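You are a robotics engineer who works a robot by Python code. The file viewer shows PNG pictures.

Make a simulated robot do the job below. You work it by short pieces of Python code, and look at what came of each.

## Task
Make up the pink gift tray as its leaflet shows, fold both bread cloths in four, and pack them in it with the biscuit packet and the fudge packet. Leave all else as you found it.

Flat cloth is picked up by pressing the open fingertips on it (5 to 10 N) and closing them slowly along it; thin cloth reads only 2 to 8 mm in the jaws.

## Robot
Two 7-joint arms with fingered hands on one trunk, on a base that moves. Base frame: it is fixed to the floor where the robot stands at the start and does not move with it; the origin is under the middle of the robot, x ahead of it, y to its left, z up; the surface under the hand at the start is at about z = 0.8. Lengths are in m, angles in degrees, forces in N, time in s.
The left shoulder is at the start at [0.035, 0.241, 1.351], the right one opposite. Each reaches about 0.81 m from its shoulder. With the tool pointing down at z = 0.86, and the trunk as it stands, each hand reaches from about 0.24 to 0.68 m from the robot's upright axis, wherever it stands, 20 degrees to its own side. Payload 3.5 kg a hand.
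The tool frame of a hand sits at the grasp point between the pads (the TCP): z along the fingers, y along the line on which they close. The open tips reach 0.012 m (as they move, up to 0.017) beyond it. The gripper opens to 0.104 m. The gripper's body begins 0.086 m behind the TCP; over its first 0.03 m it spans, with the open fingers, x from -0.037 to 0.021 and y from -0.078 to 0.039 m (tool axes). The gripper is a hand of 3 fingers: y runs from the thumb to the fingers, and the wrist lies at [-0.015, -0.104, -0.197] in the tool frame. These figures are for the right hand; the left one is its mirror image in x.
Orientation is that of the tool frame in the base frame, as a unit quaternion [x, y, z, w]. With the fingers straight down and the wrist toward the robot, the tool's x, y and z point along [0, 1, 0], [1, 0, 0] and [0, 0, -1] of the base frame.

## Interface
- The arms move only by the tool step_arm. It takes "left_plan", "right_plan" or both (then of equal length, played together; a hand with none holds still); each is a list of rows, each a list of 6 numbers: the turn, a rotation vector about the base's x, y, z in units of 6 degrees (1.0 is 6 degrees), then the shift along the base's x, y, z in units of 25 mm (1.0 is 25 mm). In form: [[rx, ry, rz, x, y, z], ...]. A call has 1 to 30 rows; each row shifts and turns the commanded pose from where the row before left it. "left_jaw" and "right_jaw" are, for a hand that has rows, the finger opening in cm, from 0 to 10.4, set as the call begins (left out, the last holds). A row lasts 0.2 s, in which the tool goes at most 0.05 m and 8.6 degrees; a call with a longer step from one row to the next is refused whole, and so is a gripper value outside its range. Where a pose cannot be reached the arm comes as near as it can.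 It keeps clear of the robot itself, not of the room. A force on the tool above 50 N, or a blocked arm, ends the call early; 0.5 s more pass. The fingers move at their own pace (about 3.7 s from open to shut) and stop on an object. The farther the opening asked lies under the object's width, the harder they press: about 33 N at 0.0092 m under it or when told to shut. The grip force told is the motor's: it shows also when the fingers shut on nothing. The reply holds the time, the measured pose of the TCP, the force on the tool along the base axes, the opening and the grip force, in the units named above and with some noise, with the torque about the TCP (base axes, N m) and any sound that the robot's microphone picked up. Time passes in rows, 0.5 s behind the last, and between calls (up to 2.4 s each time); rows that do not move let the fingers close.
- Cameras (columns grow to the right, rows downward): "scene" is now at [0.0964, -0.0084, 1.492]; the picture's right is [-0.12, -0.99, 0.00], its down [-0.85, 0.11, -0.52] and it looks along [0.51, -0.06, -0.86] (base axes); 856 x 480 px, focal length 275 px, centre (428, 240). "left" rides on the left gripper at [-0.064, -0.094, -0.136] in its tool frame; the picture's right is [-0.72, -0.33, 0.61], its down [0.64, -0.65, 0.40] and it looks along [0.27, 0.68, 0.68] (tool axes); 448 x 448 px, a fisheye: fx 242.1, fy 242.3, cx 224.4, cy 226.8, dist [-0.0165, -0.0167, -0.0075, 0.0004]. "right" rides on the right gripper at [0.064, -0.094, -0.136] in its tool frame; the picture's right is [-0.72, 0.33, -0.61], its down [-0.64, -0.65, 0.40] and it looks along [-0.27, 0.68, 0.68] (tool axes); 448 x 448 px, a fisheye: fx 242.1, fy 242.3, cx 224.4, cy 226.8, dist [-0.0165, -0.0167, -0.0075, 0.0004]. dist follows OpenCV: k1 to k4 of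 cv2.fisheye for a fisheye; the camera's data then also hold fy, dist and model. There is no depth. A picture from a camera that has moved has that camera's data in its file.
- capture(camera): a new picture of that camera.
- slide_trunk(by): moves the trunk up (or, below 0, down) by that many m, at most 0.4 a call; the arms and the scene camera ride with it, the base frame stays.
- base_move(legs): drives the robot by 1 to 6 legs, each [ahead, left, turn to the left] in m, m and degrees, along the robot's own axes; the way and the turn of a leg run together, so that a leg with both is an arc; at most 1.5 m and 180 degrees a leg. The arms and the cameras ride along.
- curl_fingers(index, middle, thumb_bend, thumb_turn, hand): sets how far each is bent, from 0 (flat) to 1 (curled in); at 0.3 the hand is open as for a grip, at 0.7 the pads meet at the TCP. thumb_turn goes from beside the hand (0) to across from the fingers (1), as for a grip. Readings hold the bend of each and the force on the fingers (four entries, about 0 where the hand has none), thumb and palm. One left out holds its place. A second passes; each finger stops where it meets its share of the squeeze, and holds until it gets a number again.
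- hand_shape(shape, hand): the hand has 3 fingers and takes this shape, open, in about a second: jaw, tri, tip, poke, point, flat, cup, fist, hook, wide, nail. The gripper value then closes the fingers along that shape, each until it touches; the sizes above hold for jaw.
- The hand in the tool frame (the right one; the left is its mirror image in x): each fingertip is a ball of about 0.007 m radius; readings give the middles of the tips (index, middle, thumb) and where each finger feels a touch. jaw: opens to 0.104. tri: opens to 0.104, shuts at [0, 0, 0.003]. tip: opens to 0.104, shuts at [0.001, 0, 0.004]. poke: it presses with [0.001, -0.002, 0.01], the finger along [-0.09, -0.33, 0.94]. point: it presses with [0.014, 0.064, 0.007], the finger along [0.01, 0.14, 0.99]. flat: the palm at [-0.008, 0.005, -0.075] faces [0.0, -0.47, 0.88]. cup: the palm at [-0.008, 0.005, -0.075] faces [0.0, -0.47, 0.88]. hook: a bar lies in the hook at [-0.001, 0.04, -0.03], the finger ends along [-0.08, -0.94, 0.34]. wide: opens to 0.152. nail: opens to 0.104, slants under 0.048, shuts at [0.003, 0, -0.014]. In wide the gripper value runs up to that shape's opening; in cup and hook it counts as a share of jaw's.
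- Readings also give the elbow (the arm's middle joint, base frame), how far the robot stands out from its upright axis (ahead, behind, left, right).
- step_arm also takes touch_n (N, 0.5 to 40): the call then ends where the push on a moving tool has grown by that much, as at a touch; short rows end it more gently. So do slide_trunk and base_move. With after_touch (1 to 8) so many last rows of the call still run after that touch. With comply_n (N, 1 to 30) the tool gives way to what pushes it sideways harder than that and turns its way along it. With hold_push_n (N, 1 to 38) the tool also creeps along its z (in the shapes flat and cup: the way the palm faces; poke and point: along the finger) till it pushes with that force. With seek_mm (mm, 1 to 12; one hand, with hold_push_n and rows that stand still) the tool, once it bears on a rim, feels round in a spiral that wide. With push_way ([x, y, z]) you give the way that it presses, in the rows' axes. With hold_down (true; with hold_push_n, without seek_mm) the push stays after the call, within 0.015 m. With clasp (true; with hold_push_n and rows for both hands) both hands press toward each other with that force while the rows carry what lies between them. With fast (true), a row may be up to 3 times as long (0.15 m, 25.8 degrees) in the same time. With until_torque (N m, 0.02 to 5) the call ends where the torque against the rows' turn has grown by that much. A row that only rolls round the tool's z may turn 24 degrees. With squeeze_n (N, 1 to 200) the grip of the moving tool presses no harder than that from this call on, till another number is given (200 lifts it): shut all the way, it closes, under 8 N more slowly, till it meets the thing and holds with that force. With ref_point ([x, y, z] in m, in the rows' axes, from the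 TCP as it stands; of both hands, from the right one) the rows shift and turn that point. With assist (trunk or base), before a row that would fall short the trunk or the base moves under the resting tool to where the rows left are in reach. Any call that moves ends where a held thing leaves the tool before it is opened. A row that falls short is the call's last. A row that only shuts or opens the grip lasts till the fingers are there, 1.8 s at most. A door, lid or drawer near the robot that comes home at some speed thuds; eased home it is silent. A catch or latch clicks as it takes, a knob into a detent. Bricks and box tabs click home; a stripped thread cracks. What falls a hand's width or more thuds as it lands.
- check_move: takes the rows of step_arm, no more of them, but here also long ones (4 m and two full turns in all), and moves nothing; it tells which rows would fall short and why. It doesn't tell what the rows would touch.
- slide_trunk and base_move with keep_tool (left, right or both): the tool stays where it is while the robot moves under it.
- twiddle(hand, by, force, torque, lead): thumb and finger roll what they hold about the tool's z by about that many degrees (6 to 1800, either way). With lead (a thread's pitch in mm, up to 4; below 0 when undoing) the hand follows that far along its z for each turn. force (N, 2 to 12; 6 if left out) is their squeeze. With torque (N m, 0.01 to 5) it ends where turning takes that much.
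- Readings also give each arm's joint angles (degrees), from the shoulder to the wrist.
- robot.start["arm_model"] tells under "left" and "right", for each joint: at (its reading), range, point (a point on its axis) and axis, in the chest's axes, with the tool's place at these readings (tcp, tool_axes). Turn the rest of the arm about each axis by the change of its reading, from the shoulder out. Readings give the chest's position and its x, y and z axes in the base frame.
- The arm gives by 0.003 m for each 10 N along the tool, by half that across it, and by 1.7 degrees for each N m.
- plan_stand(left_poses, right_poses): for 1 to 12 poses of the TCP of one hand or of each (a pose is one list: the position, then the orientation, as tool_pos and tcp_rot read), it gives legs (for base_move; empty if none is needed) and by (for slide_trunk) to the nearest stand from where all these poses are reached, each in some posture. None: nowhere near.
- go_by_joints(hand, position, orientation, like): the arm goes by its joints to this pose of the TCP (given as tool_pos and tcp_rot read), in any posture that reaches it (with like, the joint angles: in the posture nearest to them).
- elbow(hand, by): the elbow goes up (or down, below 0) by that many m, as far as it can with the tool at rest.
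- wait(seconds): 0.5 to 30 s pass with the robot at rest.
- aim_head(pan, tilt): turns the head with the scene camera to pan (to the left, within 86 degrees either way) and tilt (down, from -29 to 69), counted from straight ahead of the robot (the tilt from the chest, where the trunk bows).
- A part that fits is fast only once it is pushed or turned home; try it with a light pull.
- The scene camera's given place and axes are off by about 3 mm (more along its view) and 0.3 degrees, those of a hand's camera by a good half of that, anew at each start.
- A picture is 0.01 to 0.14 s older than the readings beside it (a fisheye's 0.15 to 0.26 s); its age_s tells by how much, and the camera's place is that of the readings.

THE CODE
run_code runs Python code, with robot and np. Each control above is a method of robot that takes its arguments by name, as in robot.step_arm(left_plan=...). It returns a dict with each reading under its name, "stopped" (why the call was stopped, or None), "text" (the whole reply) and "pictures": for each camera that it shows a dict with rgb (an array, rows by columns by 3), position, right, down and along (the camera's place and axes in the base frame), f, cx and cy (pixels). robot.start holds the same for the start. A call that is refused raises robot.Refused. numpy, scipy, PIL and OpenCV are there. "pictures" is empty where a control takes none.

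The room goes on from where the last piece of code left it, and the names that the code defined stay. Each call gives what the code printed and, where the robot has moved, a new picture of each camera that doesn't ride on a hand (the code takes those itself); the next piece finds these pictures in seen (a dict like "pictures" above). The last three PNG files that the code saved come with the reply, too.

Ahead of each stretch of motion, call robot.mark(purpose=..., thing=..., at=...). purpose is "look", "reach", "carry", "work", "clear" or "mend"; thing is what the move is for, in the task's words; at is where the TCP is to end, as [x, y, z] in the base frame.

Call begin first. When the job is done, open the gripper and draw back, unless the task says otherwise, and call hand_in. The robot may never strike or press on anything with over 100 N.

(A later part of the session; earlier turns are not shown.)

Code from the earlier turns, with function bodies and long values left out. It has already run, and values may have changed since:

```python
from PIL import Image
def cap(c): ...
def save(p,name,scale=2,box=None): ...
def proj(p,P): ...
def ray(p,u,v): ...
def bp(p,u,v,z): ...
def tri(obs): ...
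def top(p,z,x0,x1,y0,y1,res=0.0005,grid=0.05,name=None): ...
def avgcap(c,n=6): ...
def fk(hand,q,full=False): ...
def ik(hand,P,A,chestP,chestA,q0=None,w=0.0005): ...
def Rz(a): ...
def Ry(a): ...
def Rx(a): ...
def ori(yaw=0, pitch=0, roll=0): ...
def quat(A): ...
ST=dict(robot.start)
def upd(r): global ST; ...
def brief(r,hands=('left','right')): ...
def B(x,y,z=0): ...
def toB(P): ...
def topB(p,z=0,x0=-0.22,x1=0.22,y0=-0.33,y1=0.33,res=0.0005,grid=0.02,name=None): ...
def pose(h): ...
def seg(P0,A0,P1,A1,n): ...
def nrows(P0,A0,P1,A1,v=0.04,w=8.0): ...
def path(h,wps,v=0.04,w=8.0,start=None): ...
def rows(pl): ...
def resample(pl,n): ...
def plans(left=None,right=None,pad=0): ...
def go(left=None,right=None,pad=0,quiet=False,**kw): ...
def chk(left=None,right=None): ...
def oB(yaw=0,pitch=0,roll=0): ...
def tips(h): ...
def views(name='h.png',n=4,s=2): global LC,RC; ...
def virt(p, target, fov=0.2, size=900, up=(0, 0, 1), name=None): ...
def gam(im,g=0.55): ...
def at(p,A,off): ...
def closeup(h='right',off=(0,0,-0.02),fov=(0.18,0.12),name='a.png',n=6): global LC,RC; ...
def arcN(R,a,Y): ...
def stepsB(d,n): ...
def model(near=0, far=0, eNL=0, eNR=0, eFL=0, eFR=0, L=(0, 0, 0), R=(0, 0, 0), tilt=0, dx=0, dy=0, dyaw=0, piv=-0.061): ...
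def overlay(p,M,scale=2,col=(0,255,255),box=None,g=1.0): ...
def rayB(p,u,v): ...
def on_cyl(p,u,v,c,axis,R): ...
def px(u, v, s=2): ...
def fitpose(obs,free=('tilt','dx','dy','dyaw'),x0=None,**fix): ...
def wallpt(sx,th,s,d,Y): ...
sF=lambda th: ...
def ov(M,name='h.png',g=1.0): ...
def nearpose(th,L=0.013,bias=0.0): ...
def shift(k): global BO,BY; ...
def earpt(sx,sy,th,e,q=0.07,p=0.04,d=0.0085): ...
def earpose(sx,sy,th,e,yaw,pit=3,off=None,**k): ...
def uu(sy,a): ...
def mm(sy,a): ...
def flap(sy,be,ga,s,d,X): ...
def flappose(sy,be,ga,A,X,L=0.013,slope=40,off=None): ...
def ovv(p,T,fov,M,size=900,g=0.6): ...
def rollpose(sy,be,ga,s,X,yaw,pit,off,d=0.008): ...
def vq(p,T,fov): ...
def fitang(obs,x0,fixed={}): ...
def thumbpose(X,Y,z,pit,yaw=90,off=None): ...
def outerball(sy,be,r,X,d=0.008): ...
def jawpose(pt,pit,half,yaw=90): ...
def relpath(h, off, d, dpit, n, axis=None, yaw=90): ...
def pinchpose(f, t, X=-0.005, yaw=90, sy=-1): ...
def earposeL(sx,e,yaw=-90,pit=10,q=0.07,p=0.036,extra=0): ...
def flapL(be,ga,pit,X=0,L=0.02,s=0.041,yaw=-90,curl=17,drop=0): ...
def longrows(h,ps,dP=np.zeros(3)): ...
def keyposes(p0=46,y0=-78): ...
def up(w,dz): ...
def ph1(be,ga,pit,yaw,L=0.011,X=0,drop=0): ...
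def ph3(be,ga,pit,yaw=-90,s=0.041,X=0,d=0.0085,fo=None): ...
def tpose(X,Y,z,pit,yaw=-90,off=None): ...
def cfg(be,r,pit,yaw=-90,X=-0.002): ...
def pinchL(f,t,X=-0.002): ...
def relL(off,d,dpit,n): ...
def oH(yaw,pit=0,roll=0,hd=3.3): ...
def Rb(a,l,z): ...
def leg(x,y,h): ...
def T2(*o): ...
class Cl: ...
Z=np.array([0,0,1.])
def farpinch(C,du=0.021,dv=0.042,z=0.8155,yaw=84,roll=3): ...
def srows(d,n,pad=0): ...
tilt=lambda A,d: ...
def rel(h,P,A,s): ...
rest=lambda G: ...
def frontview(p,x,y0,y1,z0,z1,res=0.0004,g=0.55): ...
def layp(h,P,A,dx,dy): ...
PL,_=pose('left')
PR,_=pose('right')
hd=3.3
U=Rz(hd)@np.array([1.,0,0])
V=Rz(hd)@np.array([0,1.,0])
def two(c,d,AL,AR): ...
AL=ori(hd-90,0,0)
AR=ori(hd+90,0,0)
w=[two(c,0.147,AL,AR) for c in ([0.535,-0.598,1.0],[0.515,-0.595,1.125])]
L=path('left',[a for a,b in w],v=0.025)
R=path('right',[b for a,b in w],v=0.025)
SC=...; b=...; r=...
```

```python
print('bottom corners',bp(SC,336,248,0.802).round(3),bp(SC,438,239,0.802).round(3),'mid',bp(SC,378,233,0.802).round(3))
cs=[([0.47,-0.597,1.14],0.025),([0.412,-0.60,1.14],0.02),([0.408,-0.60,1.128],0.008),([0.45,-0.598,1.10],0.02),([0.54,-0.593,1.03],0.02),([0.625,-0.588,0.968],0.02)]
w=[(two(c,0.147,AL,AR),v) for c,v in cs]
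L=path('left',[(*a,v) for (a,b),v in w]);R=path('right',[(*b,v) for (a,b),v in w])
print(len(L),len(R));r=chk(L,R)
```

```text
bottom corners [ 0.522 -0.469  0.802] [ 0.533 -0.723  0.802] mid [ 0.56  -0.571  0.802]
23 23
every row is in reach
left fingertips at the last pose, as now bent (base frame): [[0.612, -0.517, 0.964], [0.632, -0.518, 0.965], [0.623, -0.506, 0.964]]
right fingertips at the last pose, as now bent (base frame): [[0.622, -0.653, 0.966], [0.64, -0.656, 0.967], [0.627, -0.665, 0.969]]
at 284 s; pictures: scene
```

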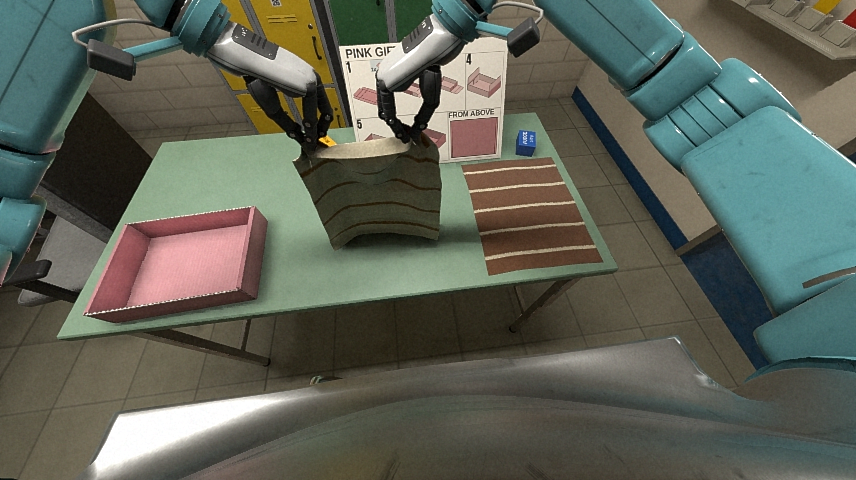

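```python
robot.mark(purpose='work',thing='cream bread cloth',at=R[-1][0].tolist())
r=go(L,R);print(r['left_fingertips'],r['right_fingertips'])
views(n=6)
SC=avgcap('scene',10);top(SC,0.803,0.35,0.75,-0.82,-0.38,res=0.0005,grid=0.02,name='t.png')
```

```text
t 288.7 stopped: None
  left pos [0.621, -0.5149, 0.9676] F [-0.2, -0.8, 0.0] T [0.09, -0.03, 0.01] open 0.0 grip 11.8 ff [0.2, 0.1, 0.1, 0.0, 0.1, 0.0]
  right pos [0.6296, -0.6614, 0.9686] F [-0.1, -0.4, 0.2] T [0.01, -0.02, -0.01] open 0.0052 grip 18.1 ff [0.0, 0.0, 0.0, 0.0, 0.0, 0.0]
[[-0.0101, 0.0009, 0.0043], [0.0111, 0.0036, 0.0024], [0.0023, -0.0099, 0.0038]] [[0.0053, 0.0097, 0.0027], [-0.0108, 0.0055, 0.0015], [0.002, -0.0024, 0.0004]]
at 289 s; pictures: scene, h.png, t.png
```

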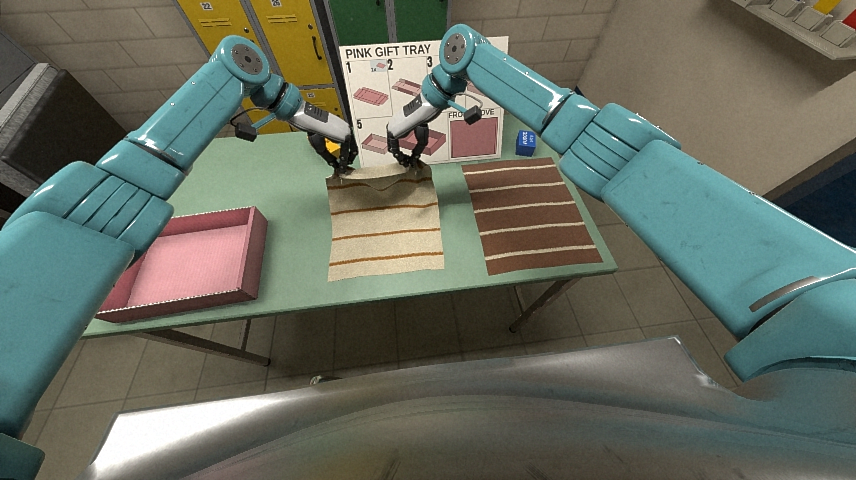

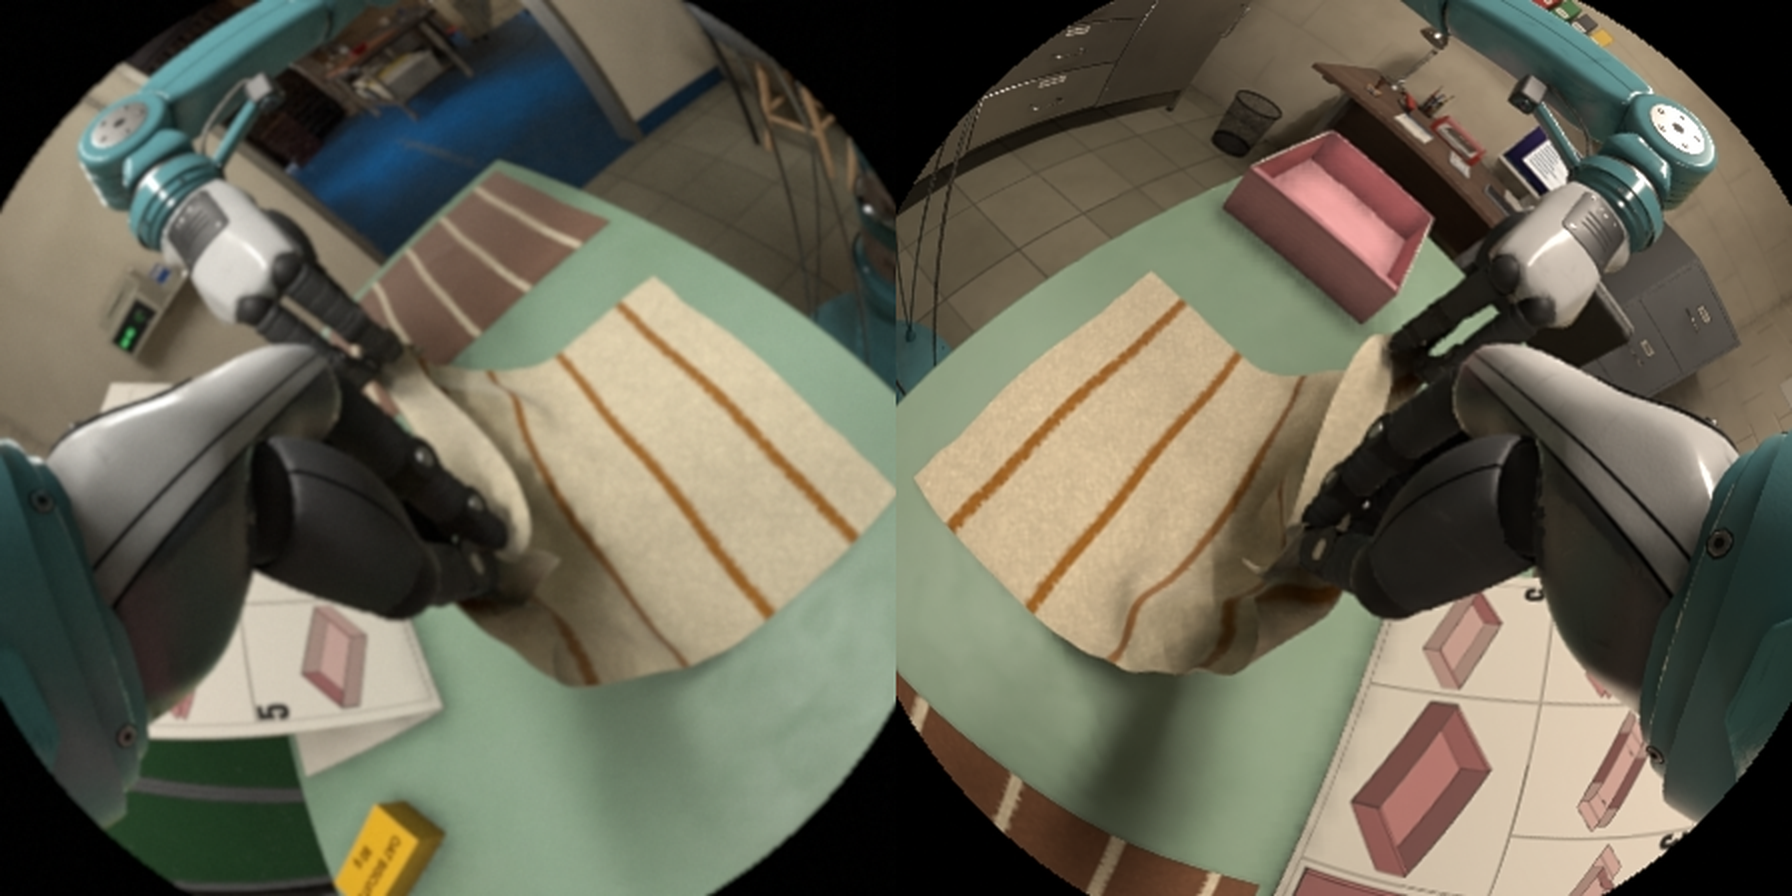

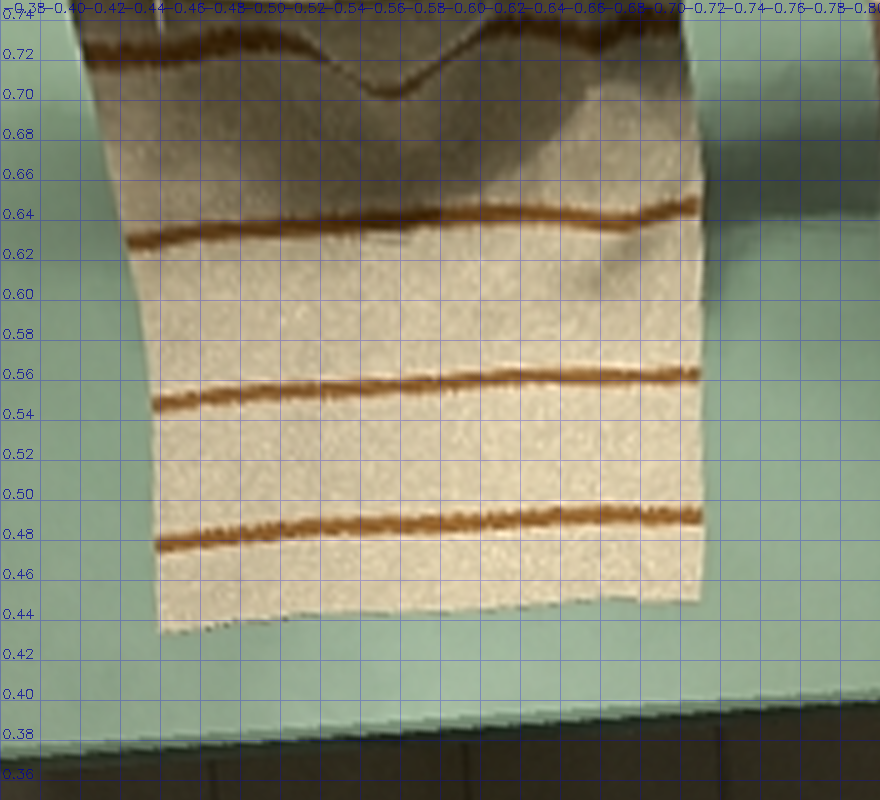

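```python
NLc=T2(px(895,490),px(1152,272));NRc=T2(px(915,478),px(653,277));print(NLc.round(4),NRc.round(4))
NLc=bp(*px(893,490),0.802);NRc=bp(*px(915,478),0.802);print(NLc.round(4),NRc.round(4),np.linalg.norm(NLc-NRc))
E=(NLc+NRc)/2;E[2]=0
end=E+U*0.0215+V*0.003
fold=E+U*0.178
cs=[(fold-U*0.005+V*0.003+Z*0.958,0.015),(fold-U*0.05+V*0.003+Z*0.94,0.018),(fold-U*0.10+V*0.003+Z*0.897,0.018),(fold-U*0.14+V*0.003+Z*0.85,0.018),(end+Z*0.824,0.012)]
w=[(two(c,0.148,AL,AR),v) for c,v in cs]
L=path('left',[(*a,v) for (a,b),v in w]);R=path('right',[(*b,v) for (a,b),v in w])
print(len(L),L[-1][0],R[-1][0]);r=chk(L,R)
if 'every row' in r['text']:
    robot.mark(purpose='work',thing='cream bread cloth',at=R[-1][0].tolist())
    r=go(L,R)
    views(n=6)
    SC=avgcap('scene',10);top(SC,0.805,0.35,0.75,-0.82,-0.38,res=0.0005,grid=0.05,name='t.png')
```

```text
[ 0.4285 -0.4575  0.8023] [ 0.4447 -0.726   0.8028]
[ 0.4284 -0.4587  0.802 ] [ 0.4451 -0.726   0.802 ] 0.2677620157511553
17 [ 0.45380605 -0.51422636  0.824     ] [ 0.46232553 -0.66198095  0.824     ]
every row is in reach
left fingertips at the last pose, as now bent (base frame): [[0.445, -0.516, 0.82], [0.465, -0.517, 0.821], [0.455, -0.505, 0.82]]
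right fingertips at the last pose, as now bent (base frame): [[0.455, -0.653, 0.821], [0.472, -0.656, 0.822], [0.46, -0.665, 0.824]]
t 292.7 stopped: None
  left pos [0.4535, -0.5139, 0.8239] F [0.3, -0.3, 0.2] T [0.06, 0.04, -0.02] open 0.0 grip 12.4 ff [0.0, 0.0, 0.0, 0.0, 0.0, 0.0]
  right pos [0.4613, -0.6623, 0.8237] F [0.6, -0.3, 0.0] T [0.04, 0.09, 0.04] open 0.0052 grip 18.3 ff [0.1, 0.0, 0.0, 0.1, 0.0, 0.0]
at 293 s; pictures: scene, h.png, t.png
```

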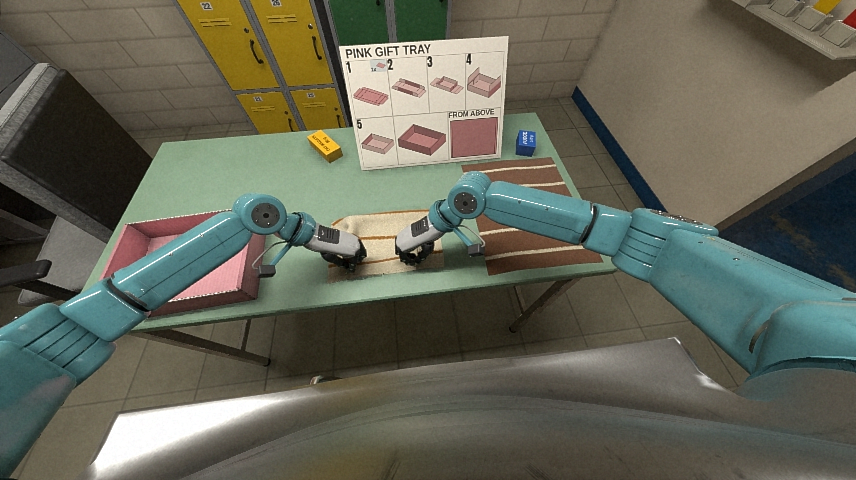

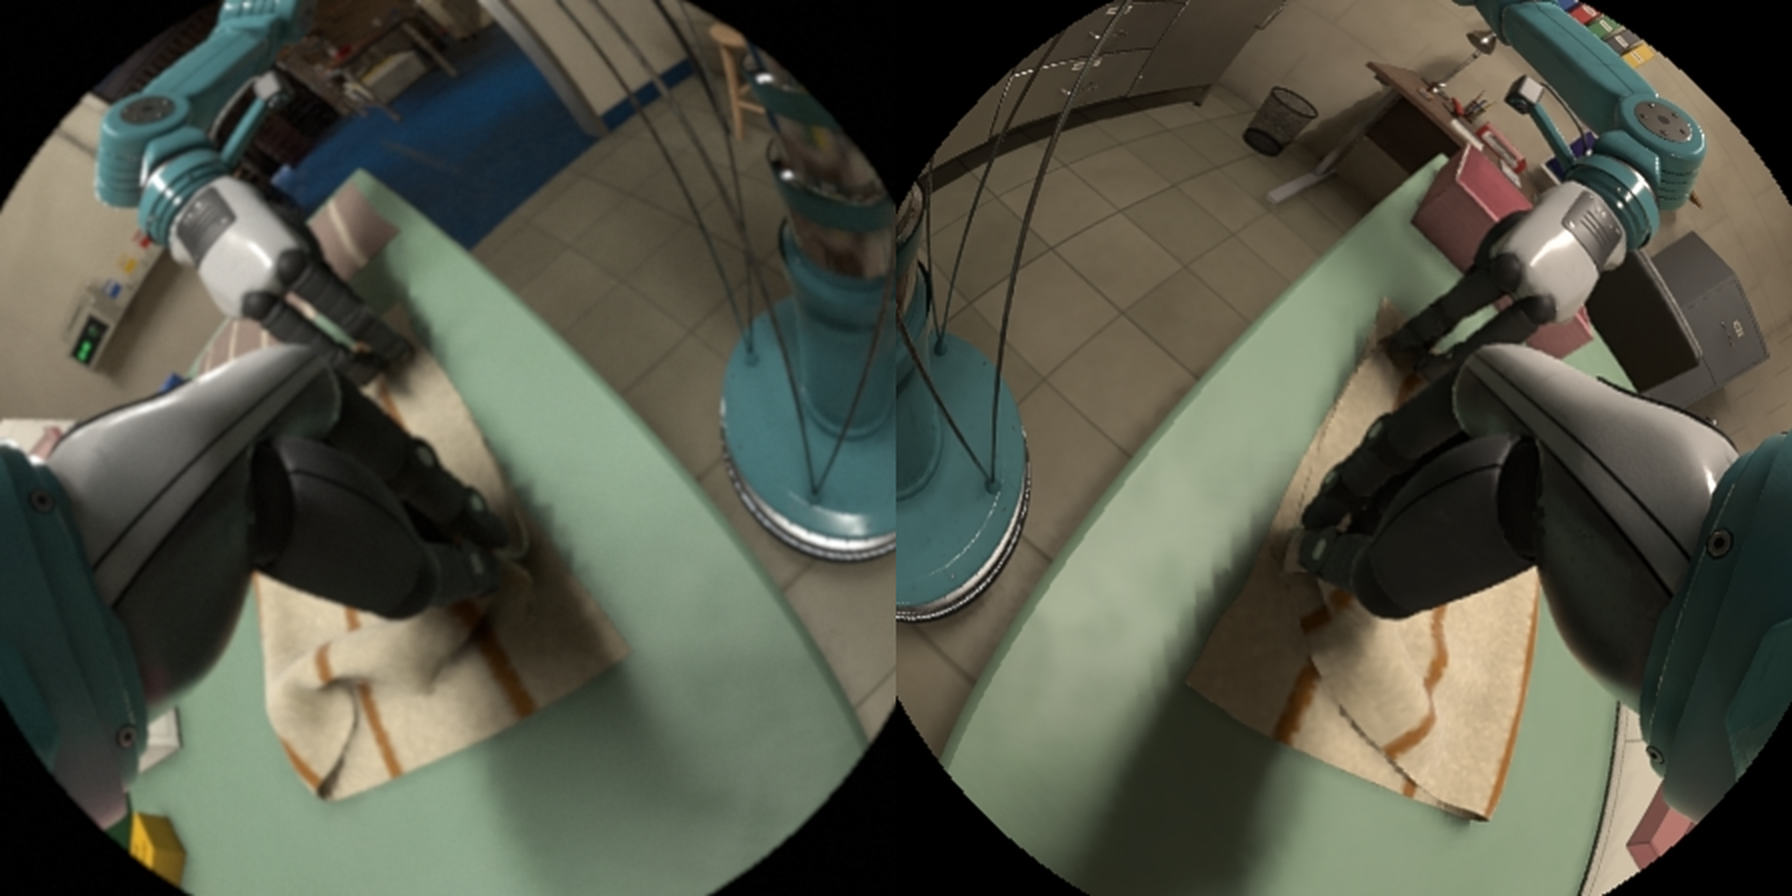

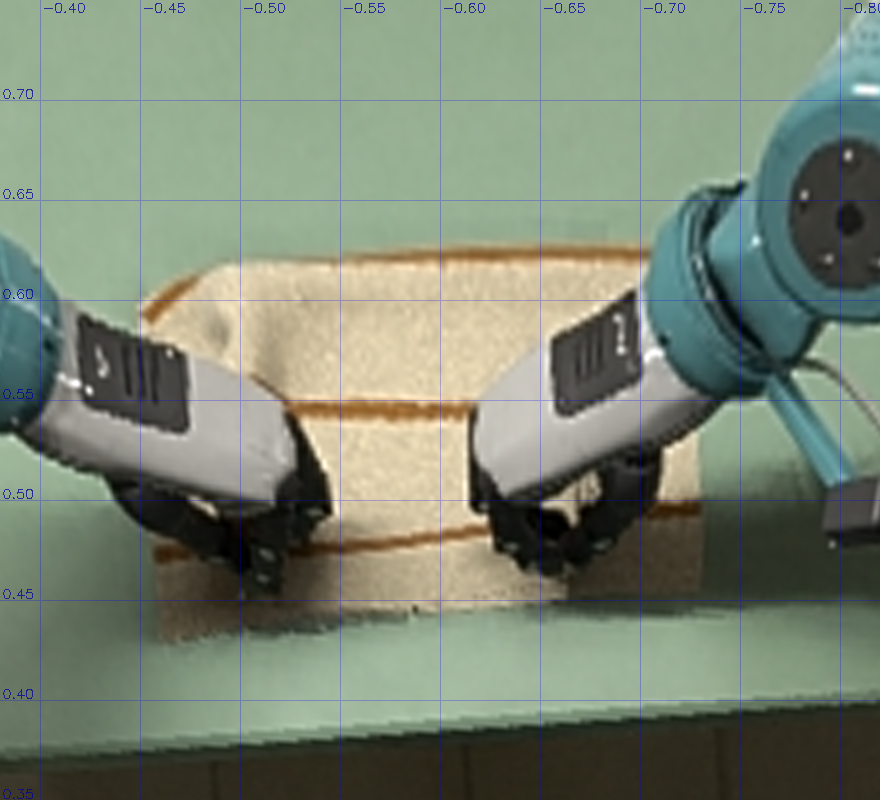

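```python
RC=avgcap('right',14);LC=avgcap('left',10)
a=ovv(RC,np.array([0.50,-0.685,0.812]),0.17,None,900,0.5)
b=ovv(LC,np.array([0.50,-0.495,0.812]),0.17,None,900,0.55)
Image.fromarray(np.hstack([b,a])).save('a.png')
```

```text
at 293 s; pictures: a.png
```

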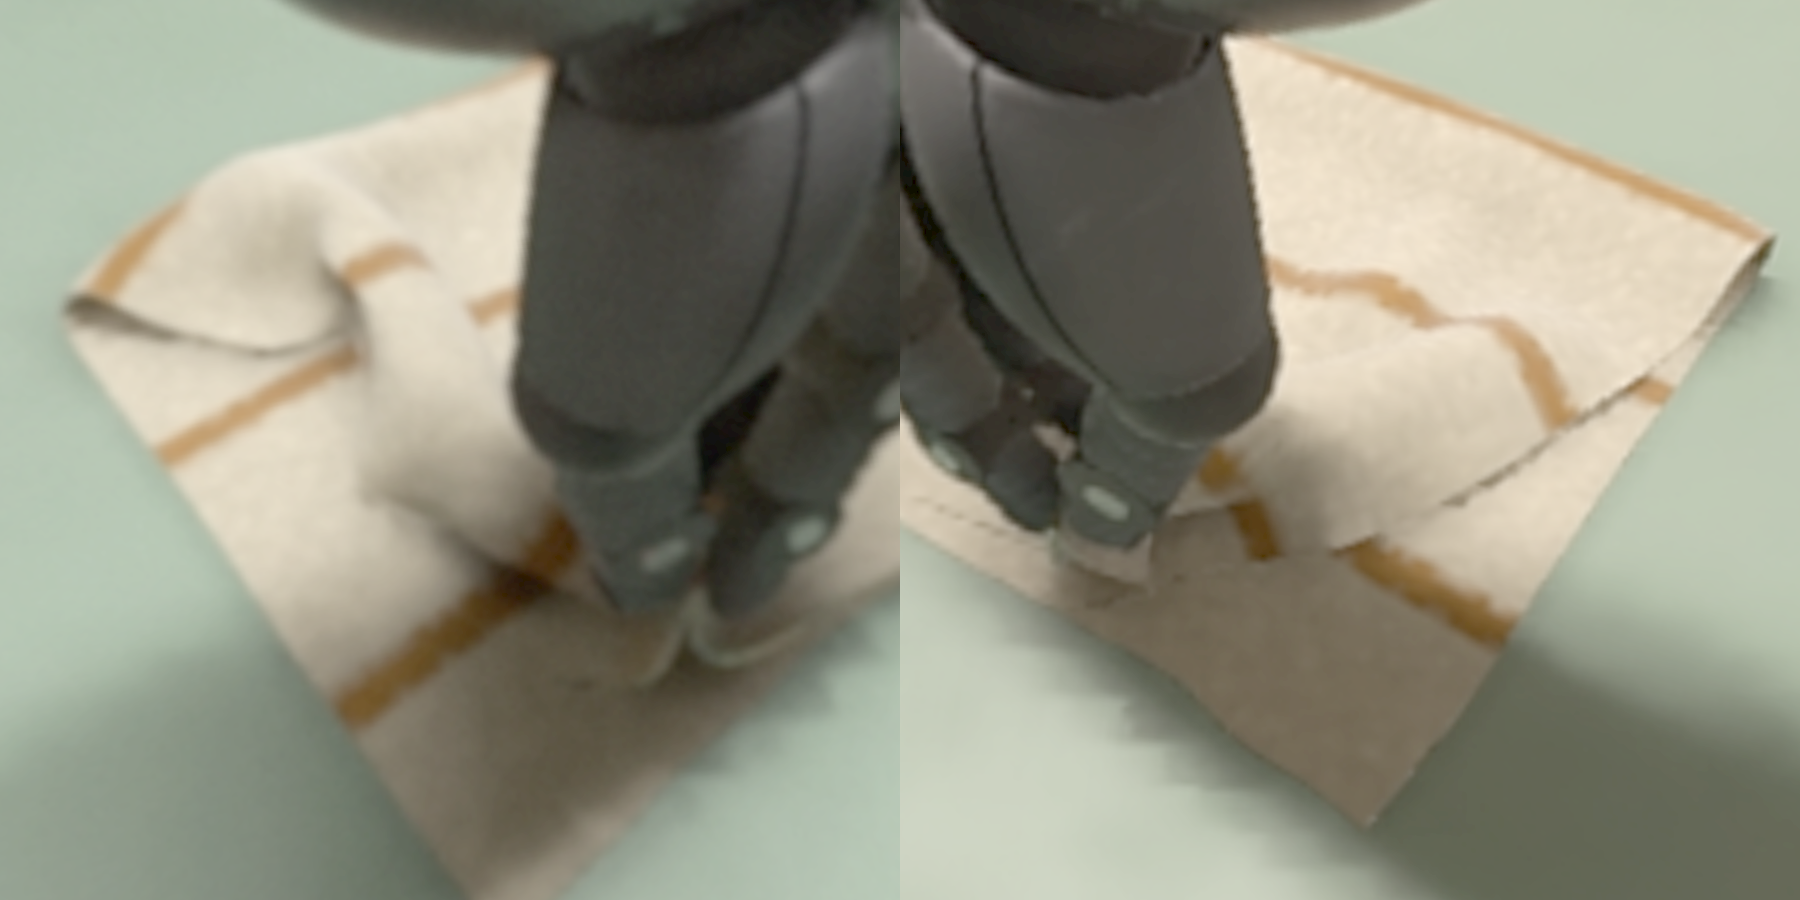

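```python
AL=ori(hd-90,3,0);AR=ori(hd+90,2,0)
PL,_=pose('left');PR,_=pose('right')
L=path('left',[(np.r_[(PL-V*0.002-U*0.001)[:2],0.817],AL,0.003)]);R=path('right',[(np.r_[(PR+V*0.003-U*0.003)[:2],0.816],AR,0.003)])
robot.mark(purpose='work',thing='cream bread cloth',at=[0.459,-0.68,0.813])
r=go(L,R)
r=upd(robot.step_arm(left_plan=srows([0,0,-0.002],2),right_plan=srows([0,0,-0.002],2),hold_push_n=3,push_way=[0,0,-1]));brief(r)
r=upd(robot.step_arm(left_plan=srows(V*0.020,7,1),right_plan=srows(-V*0.021,7,1),left_jaw=3.9,right_jaw=4.0,hold_push_n=3,push_way=[0,0,-1]));brief(r)
RC=avgcap('right',10);LC=avgcap('left',8)
a=ovv(RC,np.array([0.50,-0.695,0.812]),0.19,None,900,0.5)
b=ovv(LC,np.array([0.50,-0.485,0.812]),0.19,None,900,0.55)
Image.fromarray(np.hstack([b,a])).save('a.png')
```

```text
t 293.9 stopped: None
  left pos [0.4531, -0.5163, 0.8171] F [0.1, 0.0, 1.3] T [0.06, -0.01, -0.01] open 0.0 grip 12.2 ff [0.0, 0.0, 0.1, 0.0, 0.0, 0.0]
  right pos [0.4586, -0.659, 0.816] F [0.2, -0.2, 0.2] T [0.03, 0.03, 0.03] open 0.0052 grip 17.7 ff [0.1, 0.0, 0.0, 0.0, 0.0, 0.1]
t 294.5 stopped: None
  left pos [0.4528, -0.5161, 0.8151] F [0.6, -0.2, 0.5] T [0.02, 0.04, -0.03] open 0.0 grip 11.8 ff [0.0, 0.0, 0.1, 0.0, 0.0, 0.0]
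  right pos [0.4587, -0.659, 0.8131] F [0.5, -0.5, 3.9] T [0.06, 0.11, 0.05] open 0.0052 grip 18.1 ff [0.1, 0.1, 0.1, 0.0, 0.0, 0.1]
t 296.6 stopped: None
  left pos [0.4516, -0.4962, 0.813] F [0.6, -1.5, 3.4] T [0.19, 0.02, -0.02] open 0.0389 grip 0.0 ff [0.0, 0.1, 0.0, 0.0, 3.4, 0.0]
  right pos [0.4594, -0.6802, 0.8136] F [-0.2, 0.7, 1.5] T [-0.03, 0.02, 0.0] open 0.0235 grip 2.5 ff [0.0, 0.0, 0.0, 0.1, 0.0, 0.0]
at 297 s; pictures: scene, a.png
```

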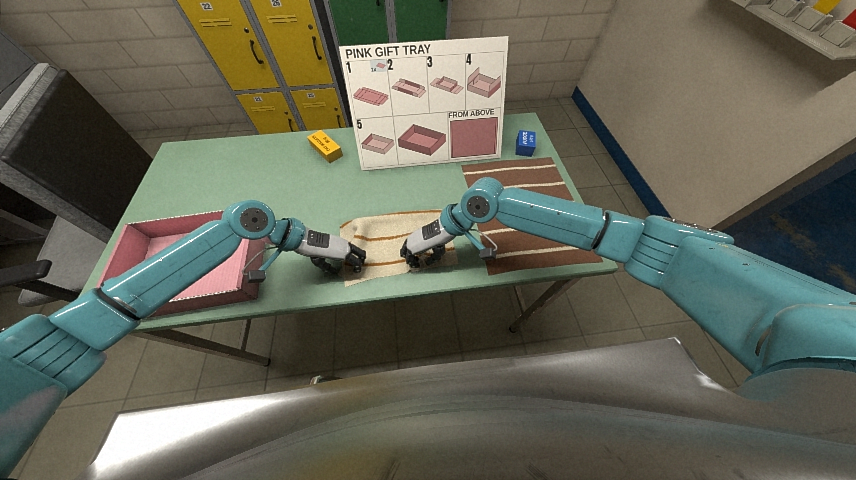

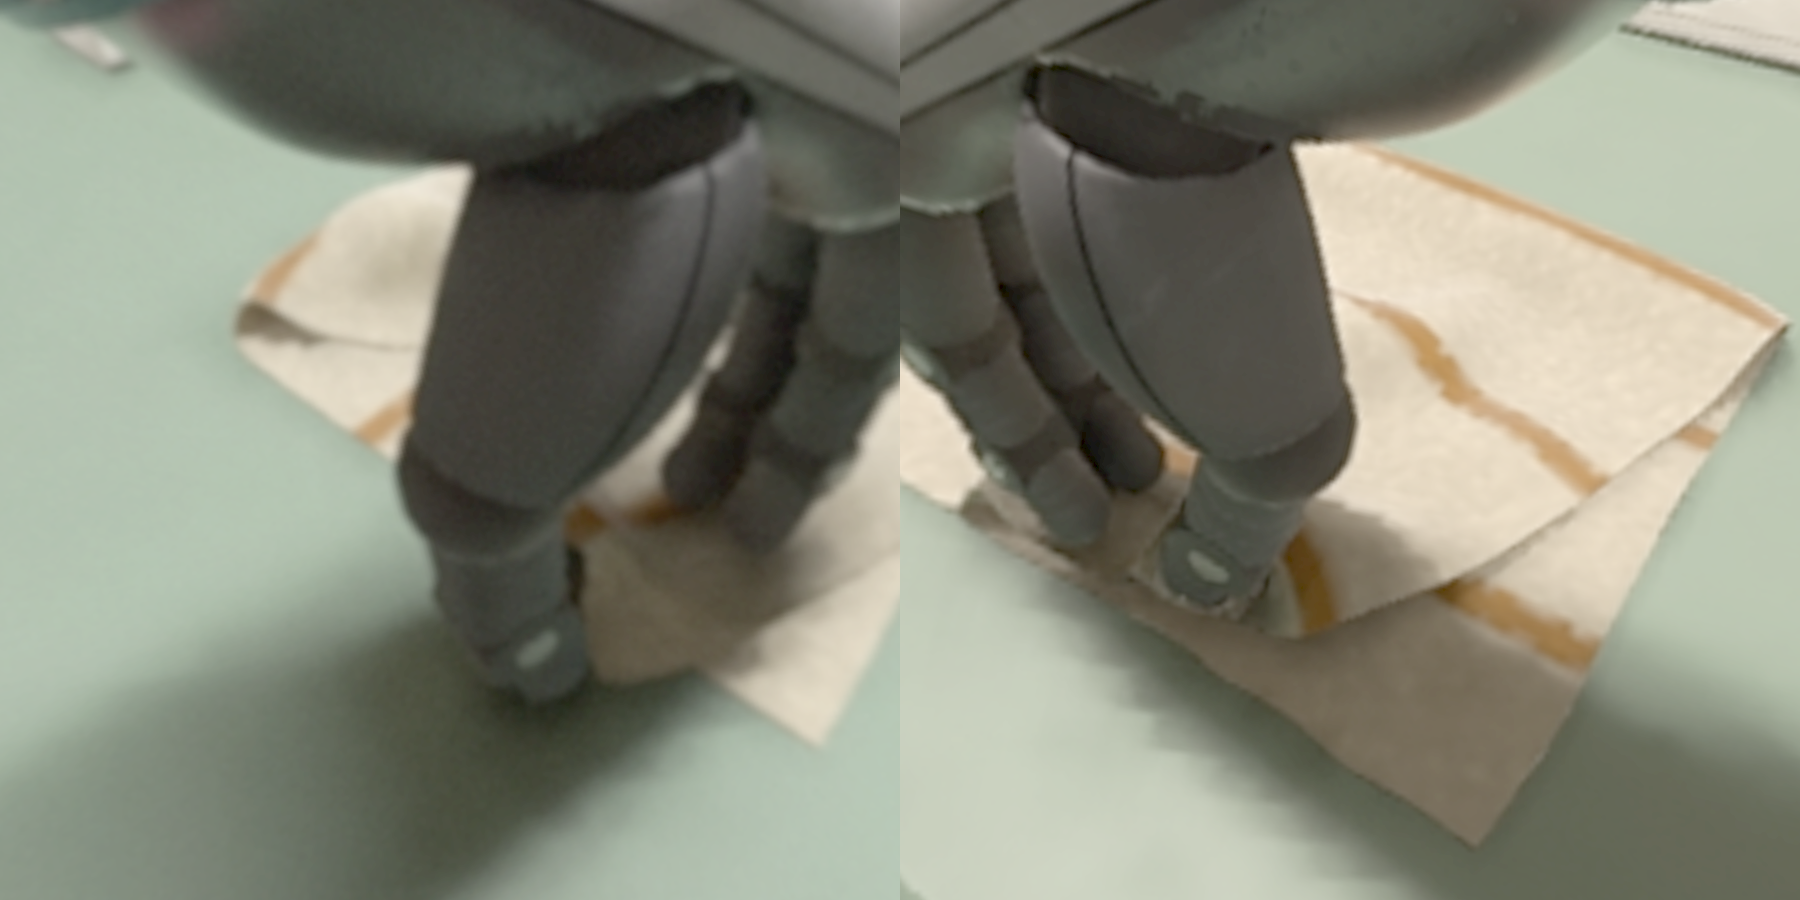

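```python
SC=avgcap('scene',12);RC=avgcap('right',14);LC=avgcap('left',10)
top(SC,0.805,0.37,0.68,-0.82,-0.40,res=0.0004,grid=0.05,name='t.png')
a=gam(top(LC,0.804,0.38,0.64,-0.62,-0.42,res=0.00025,grid=0.02),0.65)
b=gam(top(RC,0.804,0.38,0.64,-0.80,-0.56,res=0.00025,grid=0.02),0.6)
Image.fromarray(np.hstack([a,b])).save('b.png')
a=ovv(RC,np.array([0.462,-0.69,0.808]),0.08,None,900,0.42);Image.fromarray(a).save('a.png')
print(ST['right_fingertips'],ST['left_fingertips'])
```

```text
[[0.0057, 0.0158, 0.0036], [-0.0113, 0.0179, 0.0038], [0.0006, -0.0123, 0.001]] [[-0.0057, 0.0265, 0.0042], [0.0112, 0.0274, 0.0043], [-0.0005, -0.0255, 0.0029]]
at 297 s; pictures: t.png, b.png, a.png
```

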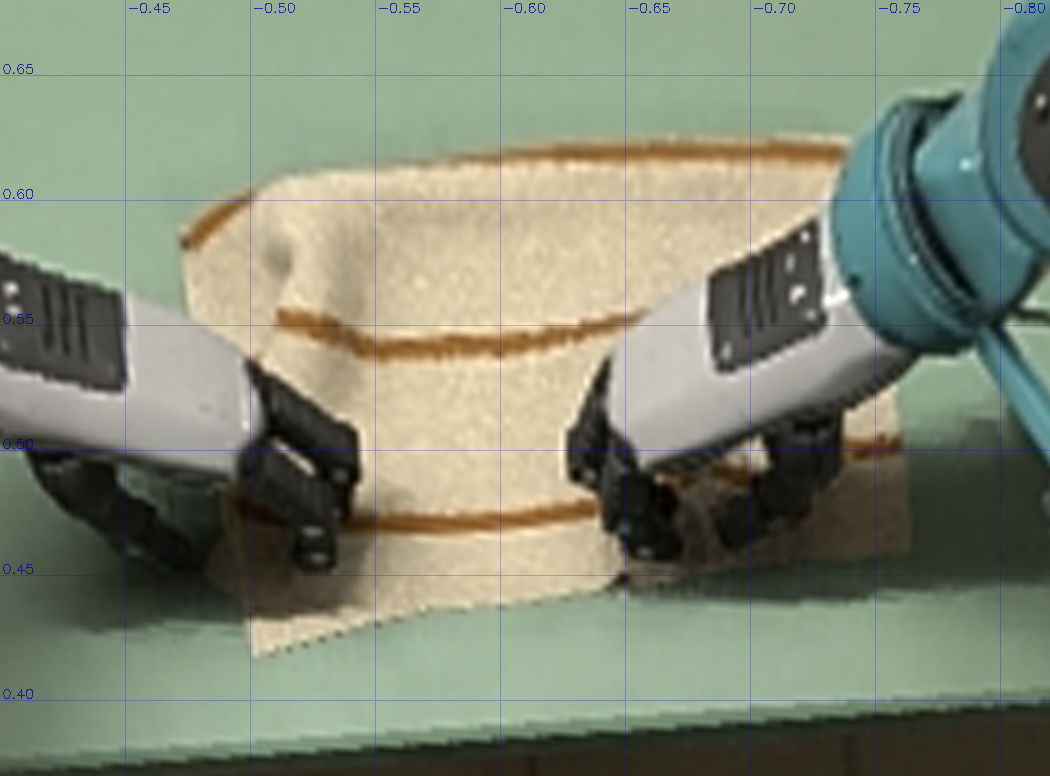

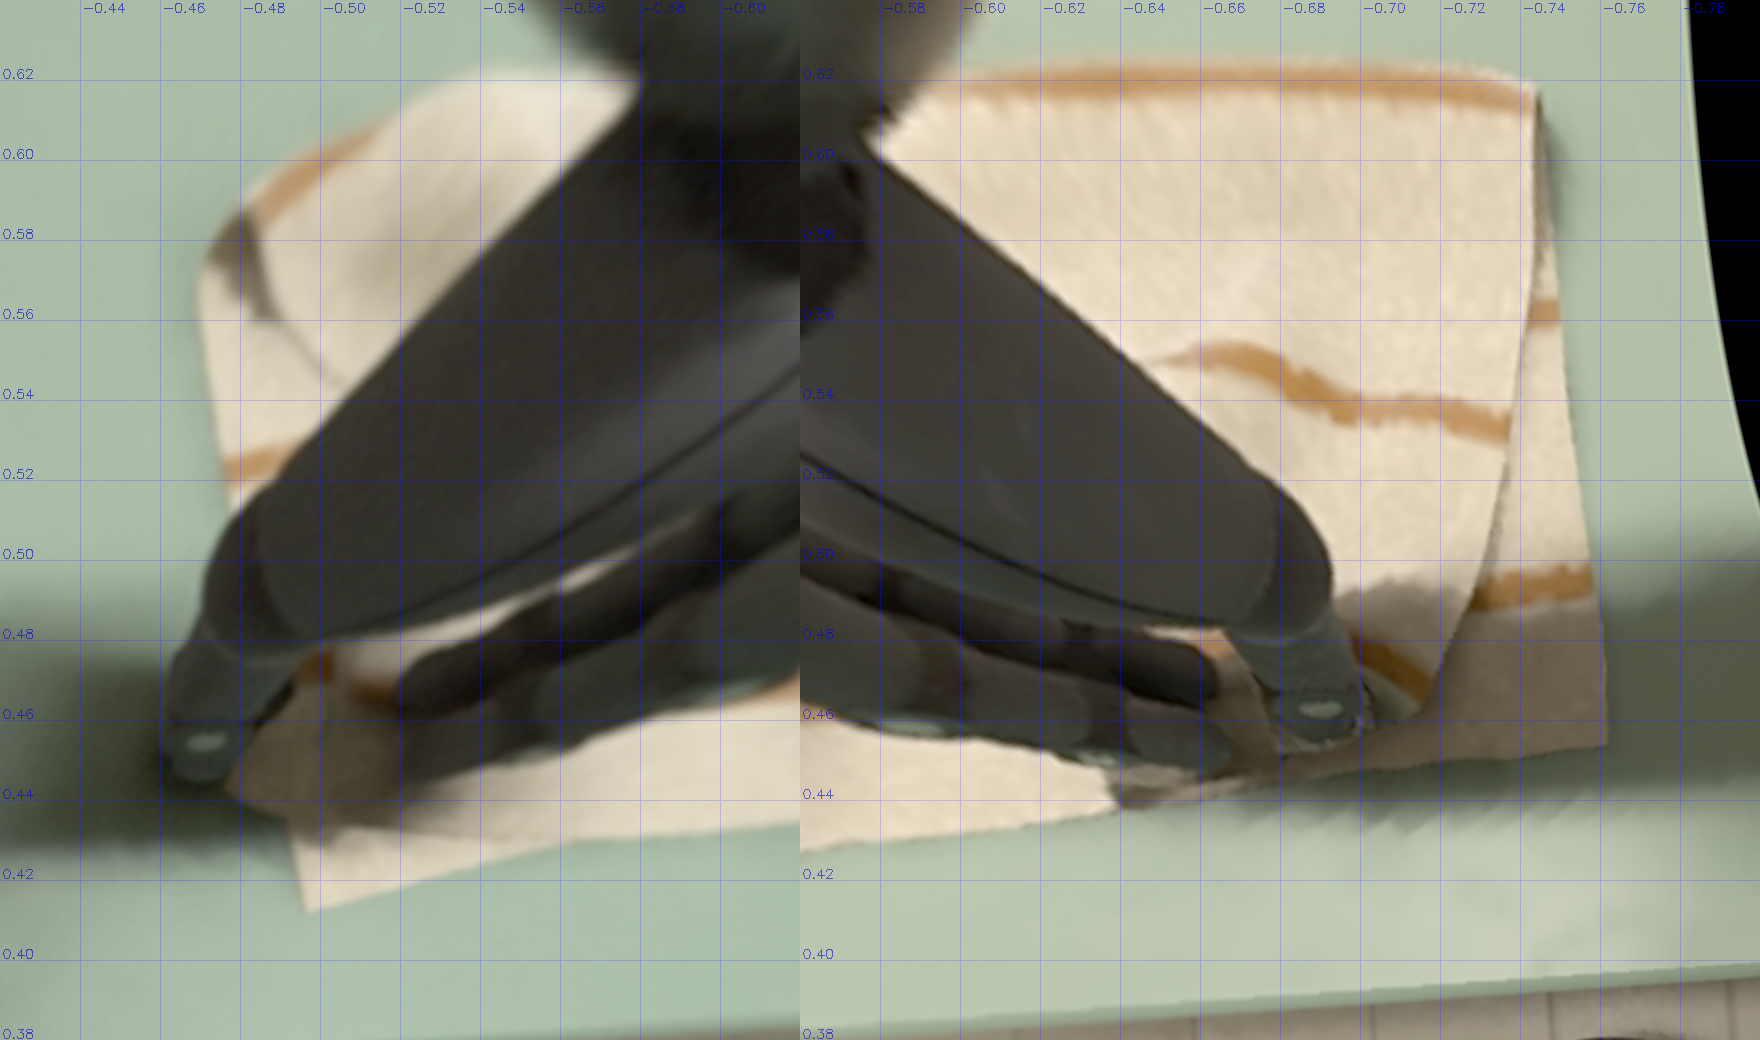

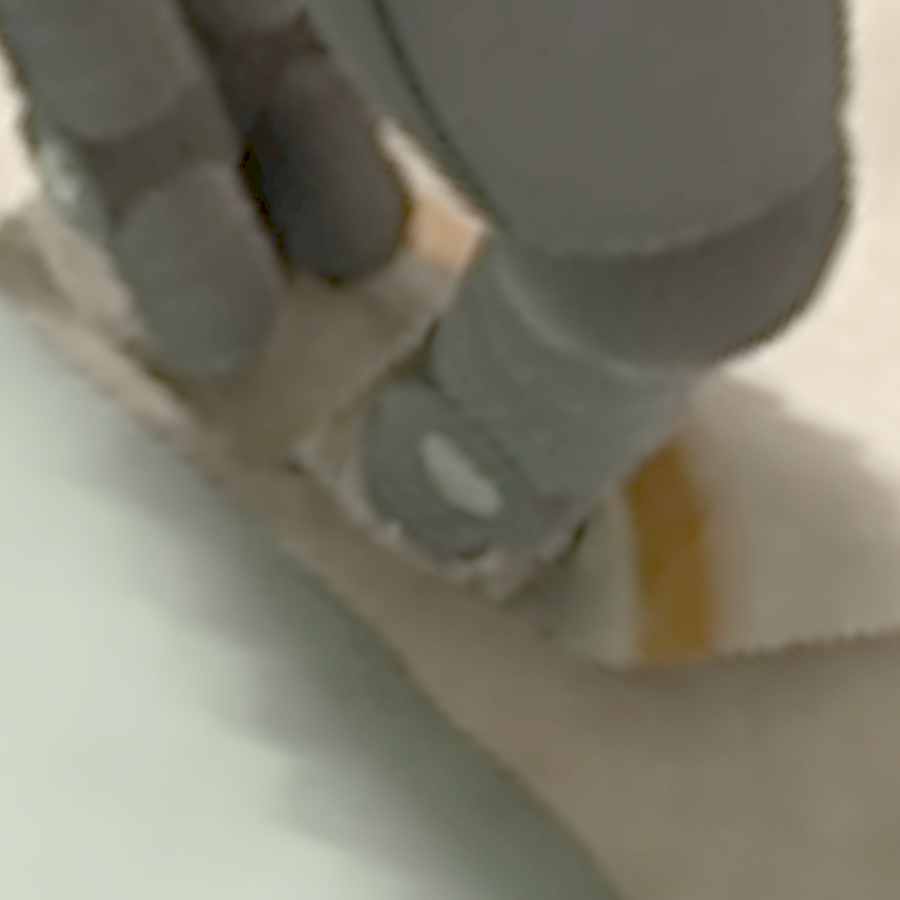

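```python
hd2=5.4;U2=Rz(hd2)@np.array([1.,0,0]);V2=Rz(hd2)@np.array([0,1.,0])
AL=ori(hd2-90,1.2,0);AR=ori(hd2+90,1.0,0)
PL,_=pose('left');PR,_=pose('right')
PRt=np.array([0.466,-0.622,0.828]);PLt=np.array([0.586,-0.611,0.828])
L=path('left',[(PL+[0,0,0.026],None,0.013),((0.55,-0.53,0.853),AL,0.03),((0.586,-0.60,0.845),AL,0.025),(PLt,AL,0.01)])
R=path('right',[(PR+[0,0,0.026],None,0.013),((0.463,-0.67,0.846),AR,0.004),((0.466,-0.626,0.84),AR,0.015),(PRt,AR,0.007)])
print(len(L),len(R));r=chk(L,R)
if 'every row' in r['text']:
    robot.mark(purpose='reach',thing='cream bread cloth',at=PRt.tolist())
    k=plans(L,R)
    # lift first with the fingers as they are, open on the way
    r=upd(robot.step_arm(left_plan=k['left_plan'][:3],right_plan=k['right_plan'][:3]))
    r=upd(robot.step_arm(left_plan=k['left_plan'][3:],right_plan=k['right_plan'][3:],left_jaw=5.2,right_jaw=6.0));brief(r)
    views(n=8)
    a=gam(top(LC,0.804,0.38,0.66,-0.66,-0.44,res=0.0003,grid=0.02),0.65)
    b=gam(top(RC,0.804,0.38,0.66,-0.80,-0.50,res=0.0003,grid=0.02),0.6)
    Image.fromarray(np.hstack([a,b])).save('b.png')
```

```text
14 12
every row is in reach
left fingertips at the last pose, as now bent (base frame): [[0.582, -0.639, 0.823], [0.599, -0.637, 0.823], [0.583, -0.586, 0.823]]
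right fingertips at the last pose, as now bent (base frame): [[0.459, -0.606, 0.824], [0.475, -0.604, 0.825], [0.466, -0.636, 0.825]]
t 300.4 stopped: None
  left pos [0.5855, -0.6104, 0.8264] F [-0.1, -0.5, 0.1] T [0.06, 0.0, 0.01] open 0.0493 grip 0.0 ff [0.0, 0.0, 0.0, 0.0, 0.0, 0.1]
  right pos [0.4663, -0.6221, 0.8274] F [0.6, 0.1, 0.3] T [-0.02, 0.08, 0.05] open 0.0583 grip 0.0 ff [0.0, 0.0, 0.0, 0.1, 0.0, 0.0]
at 300 s; pictures: scene, h.png, b.png
```

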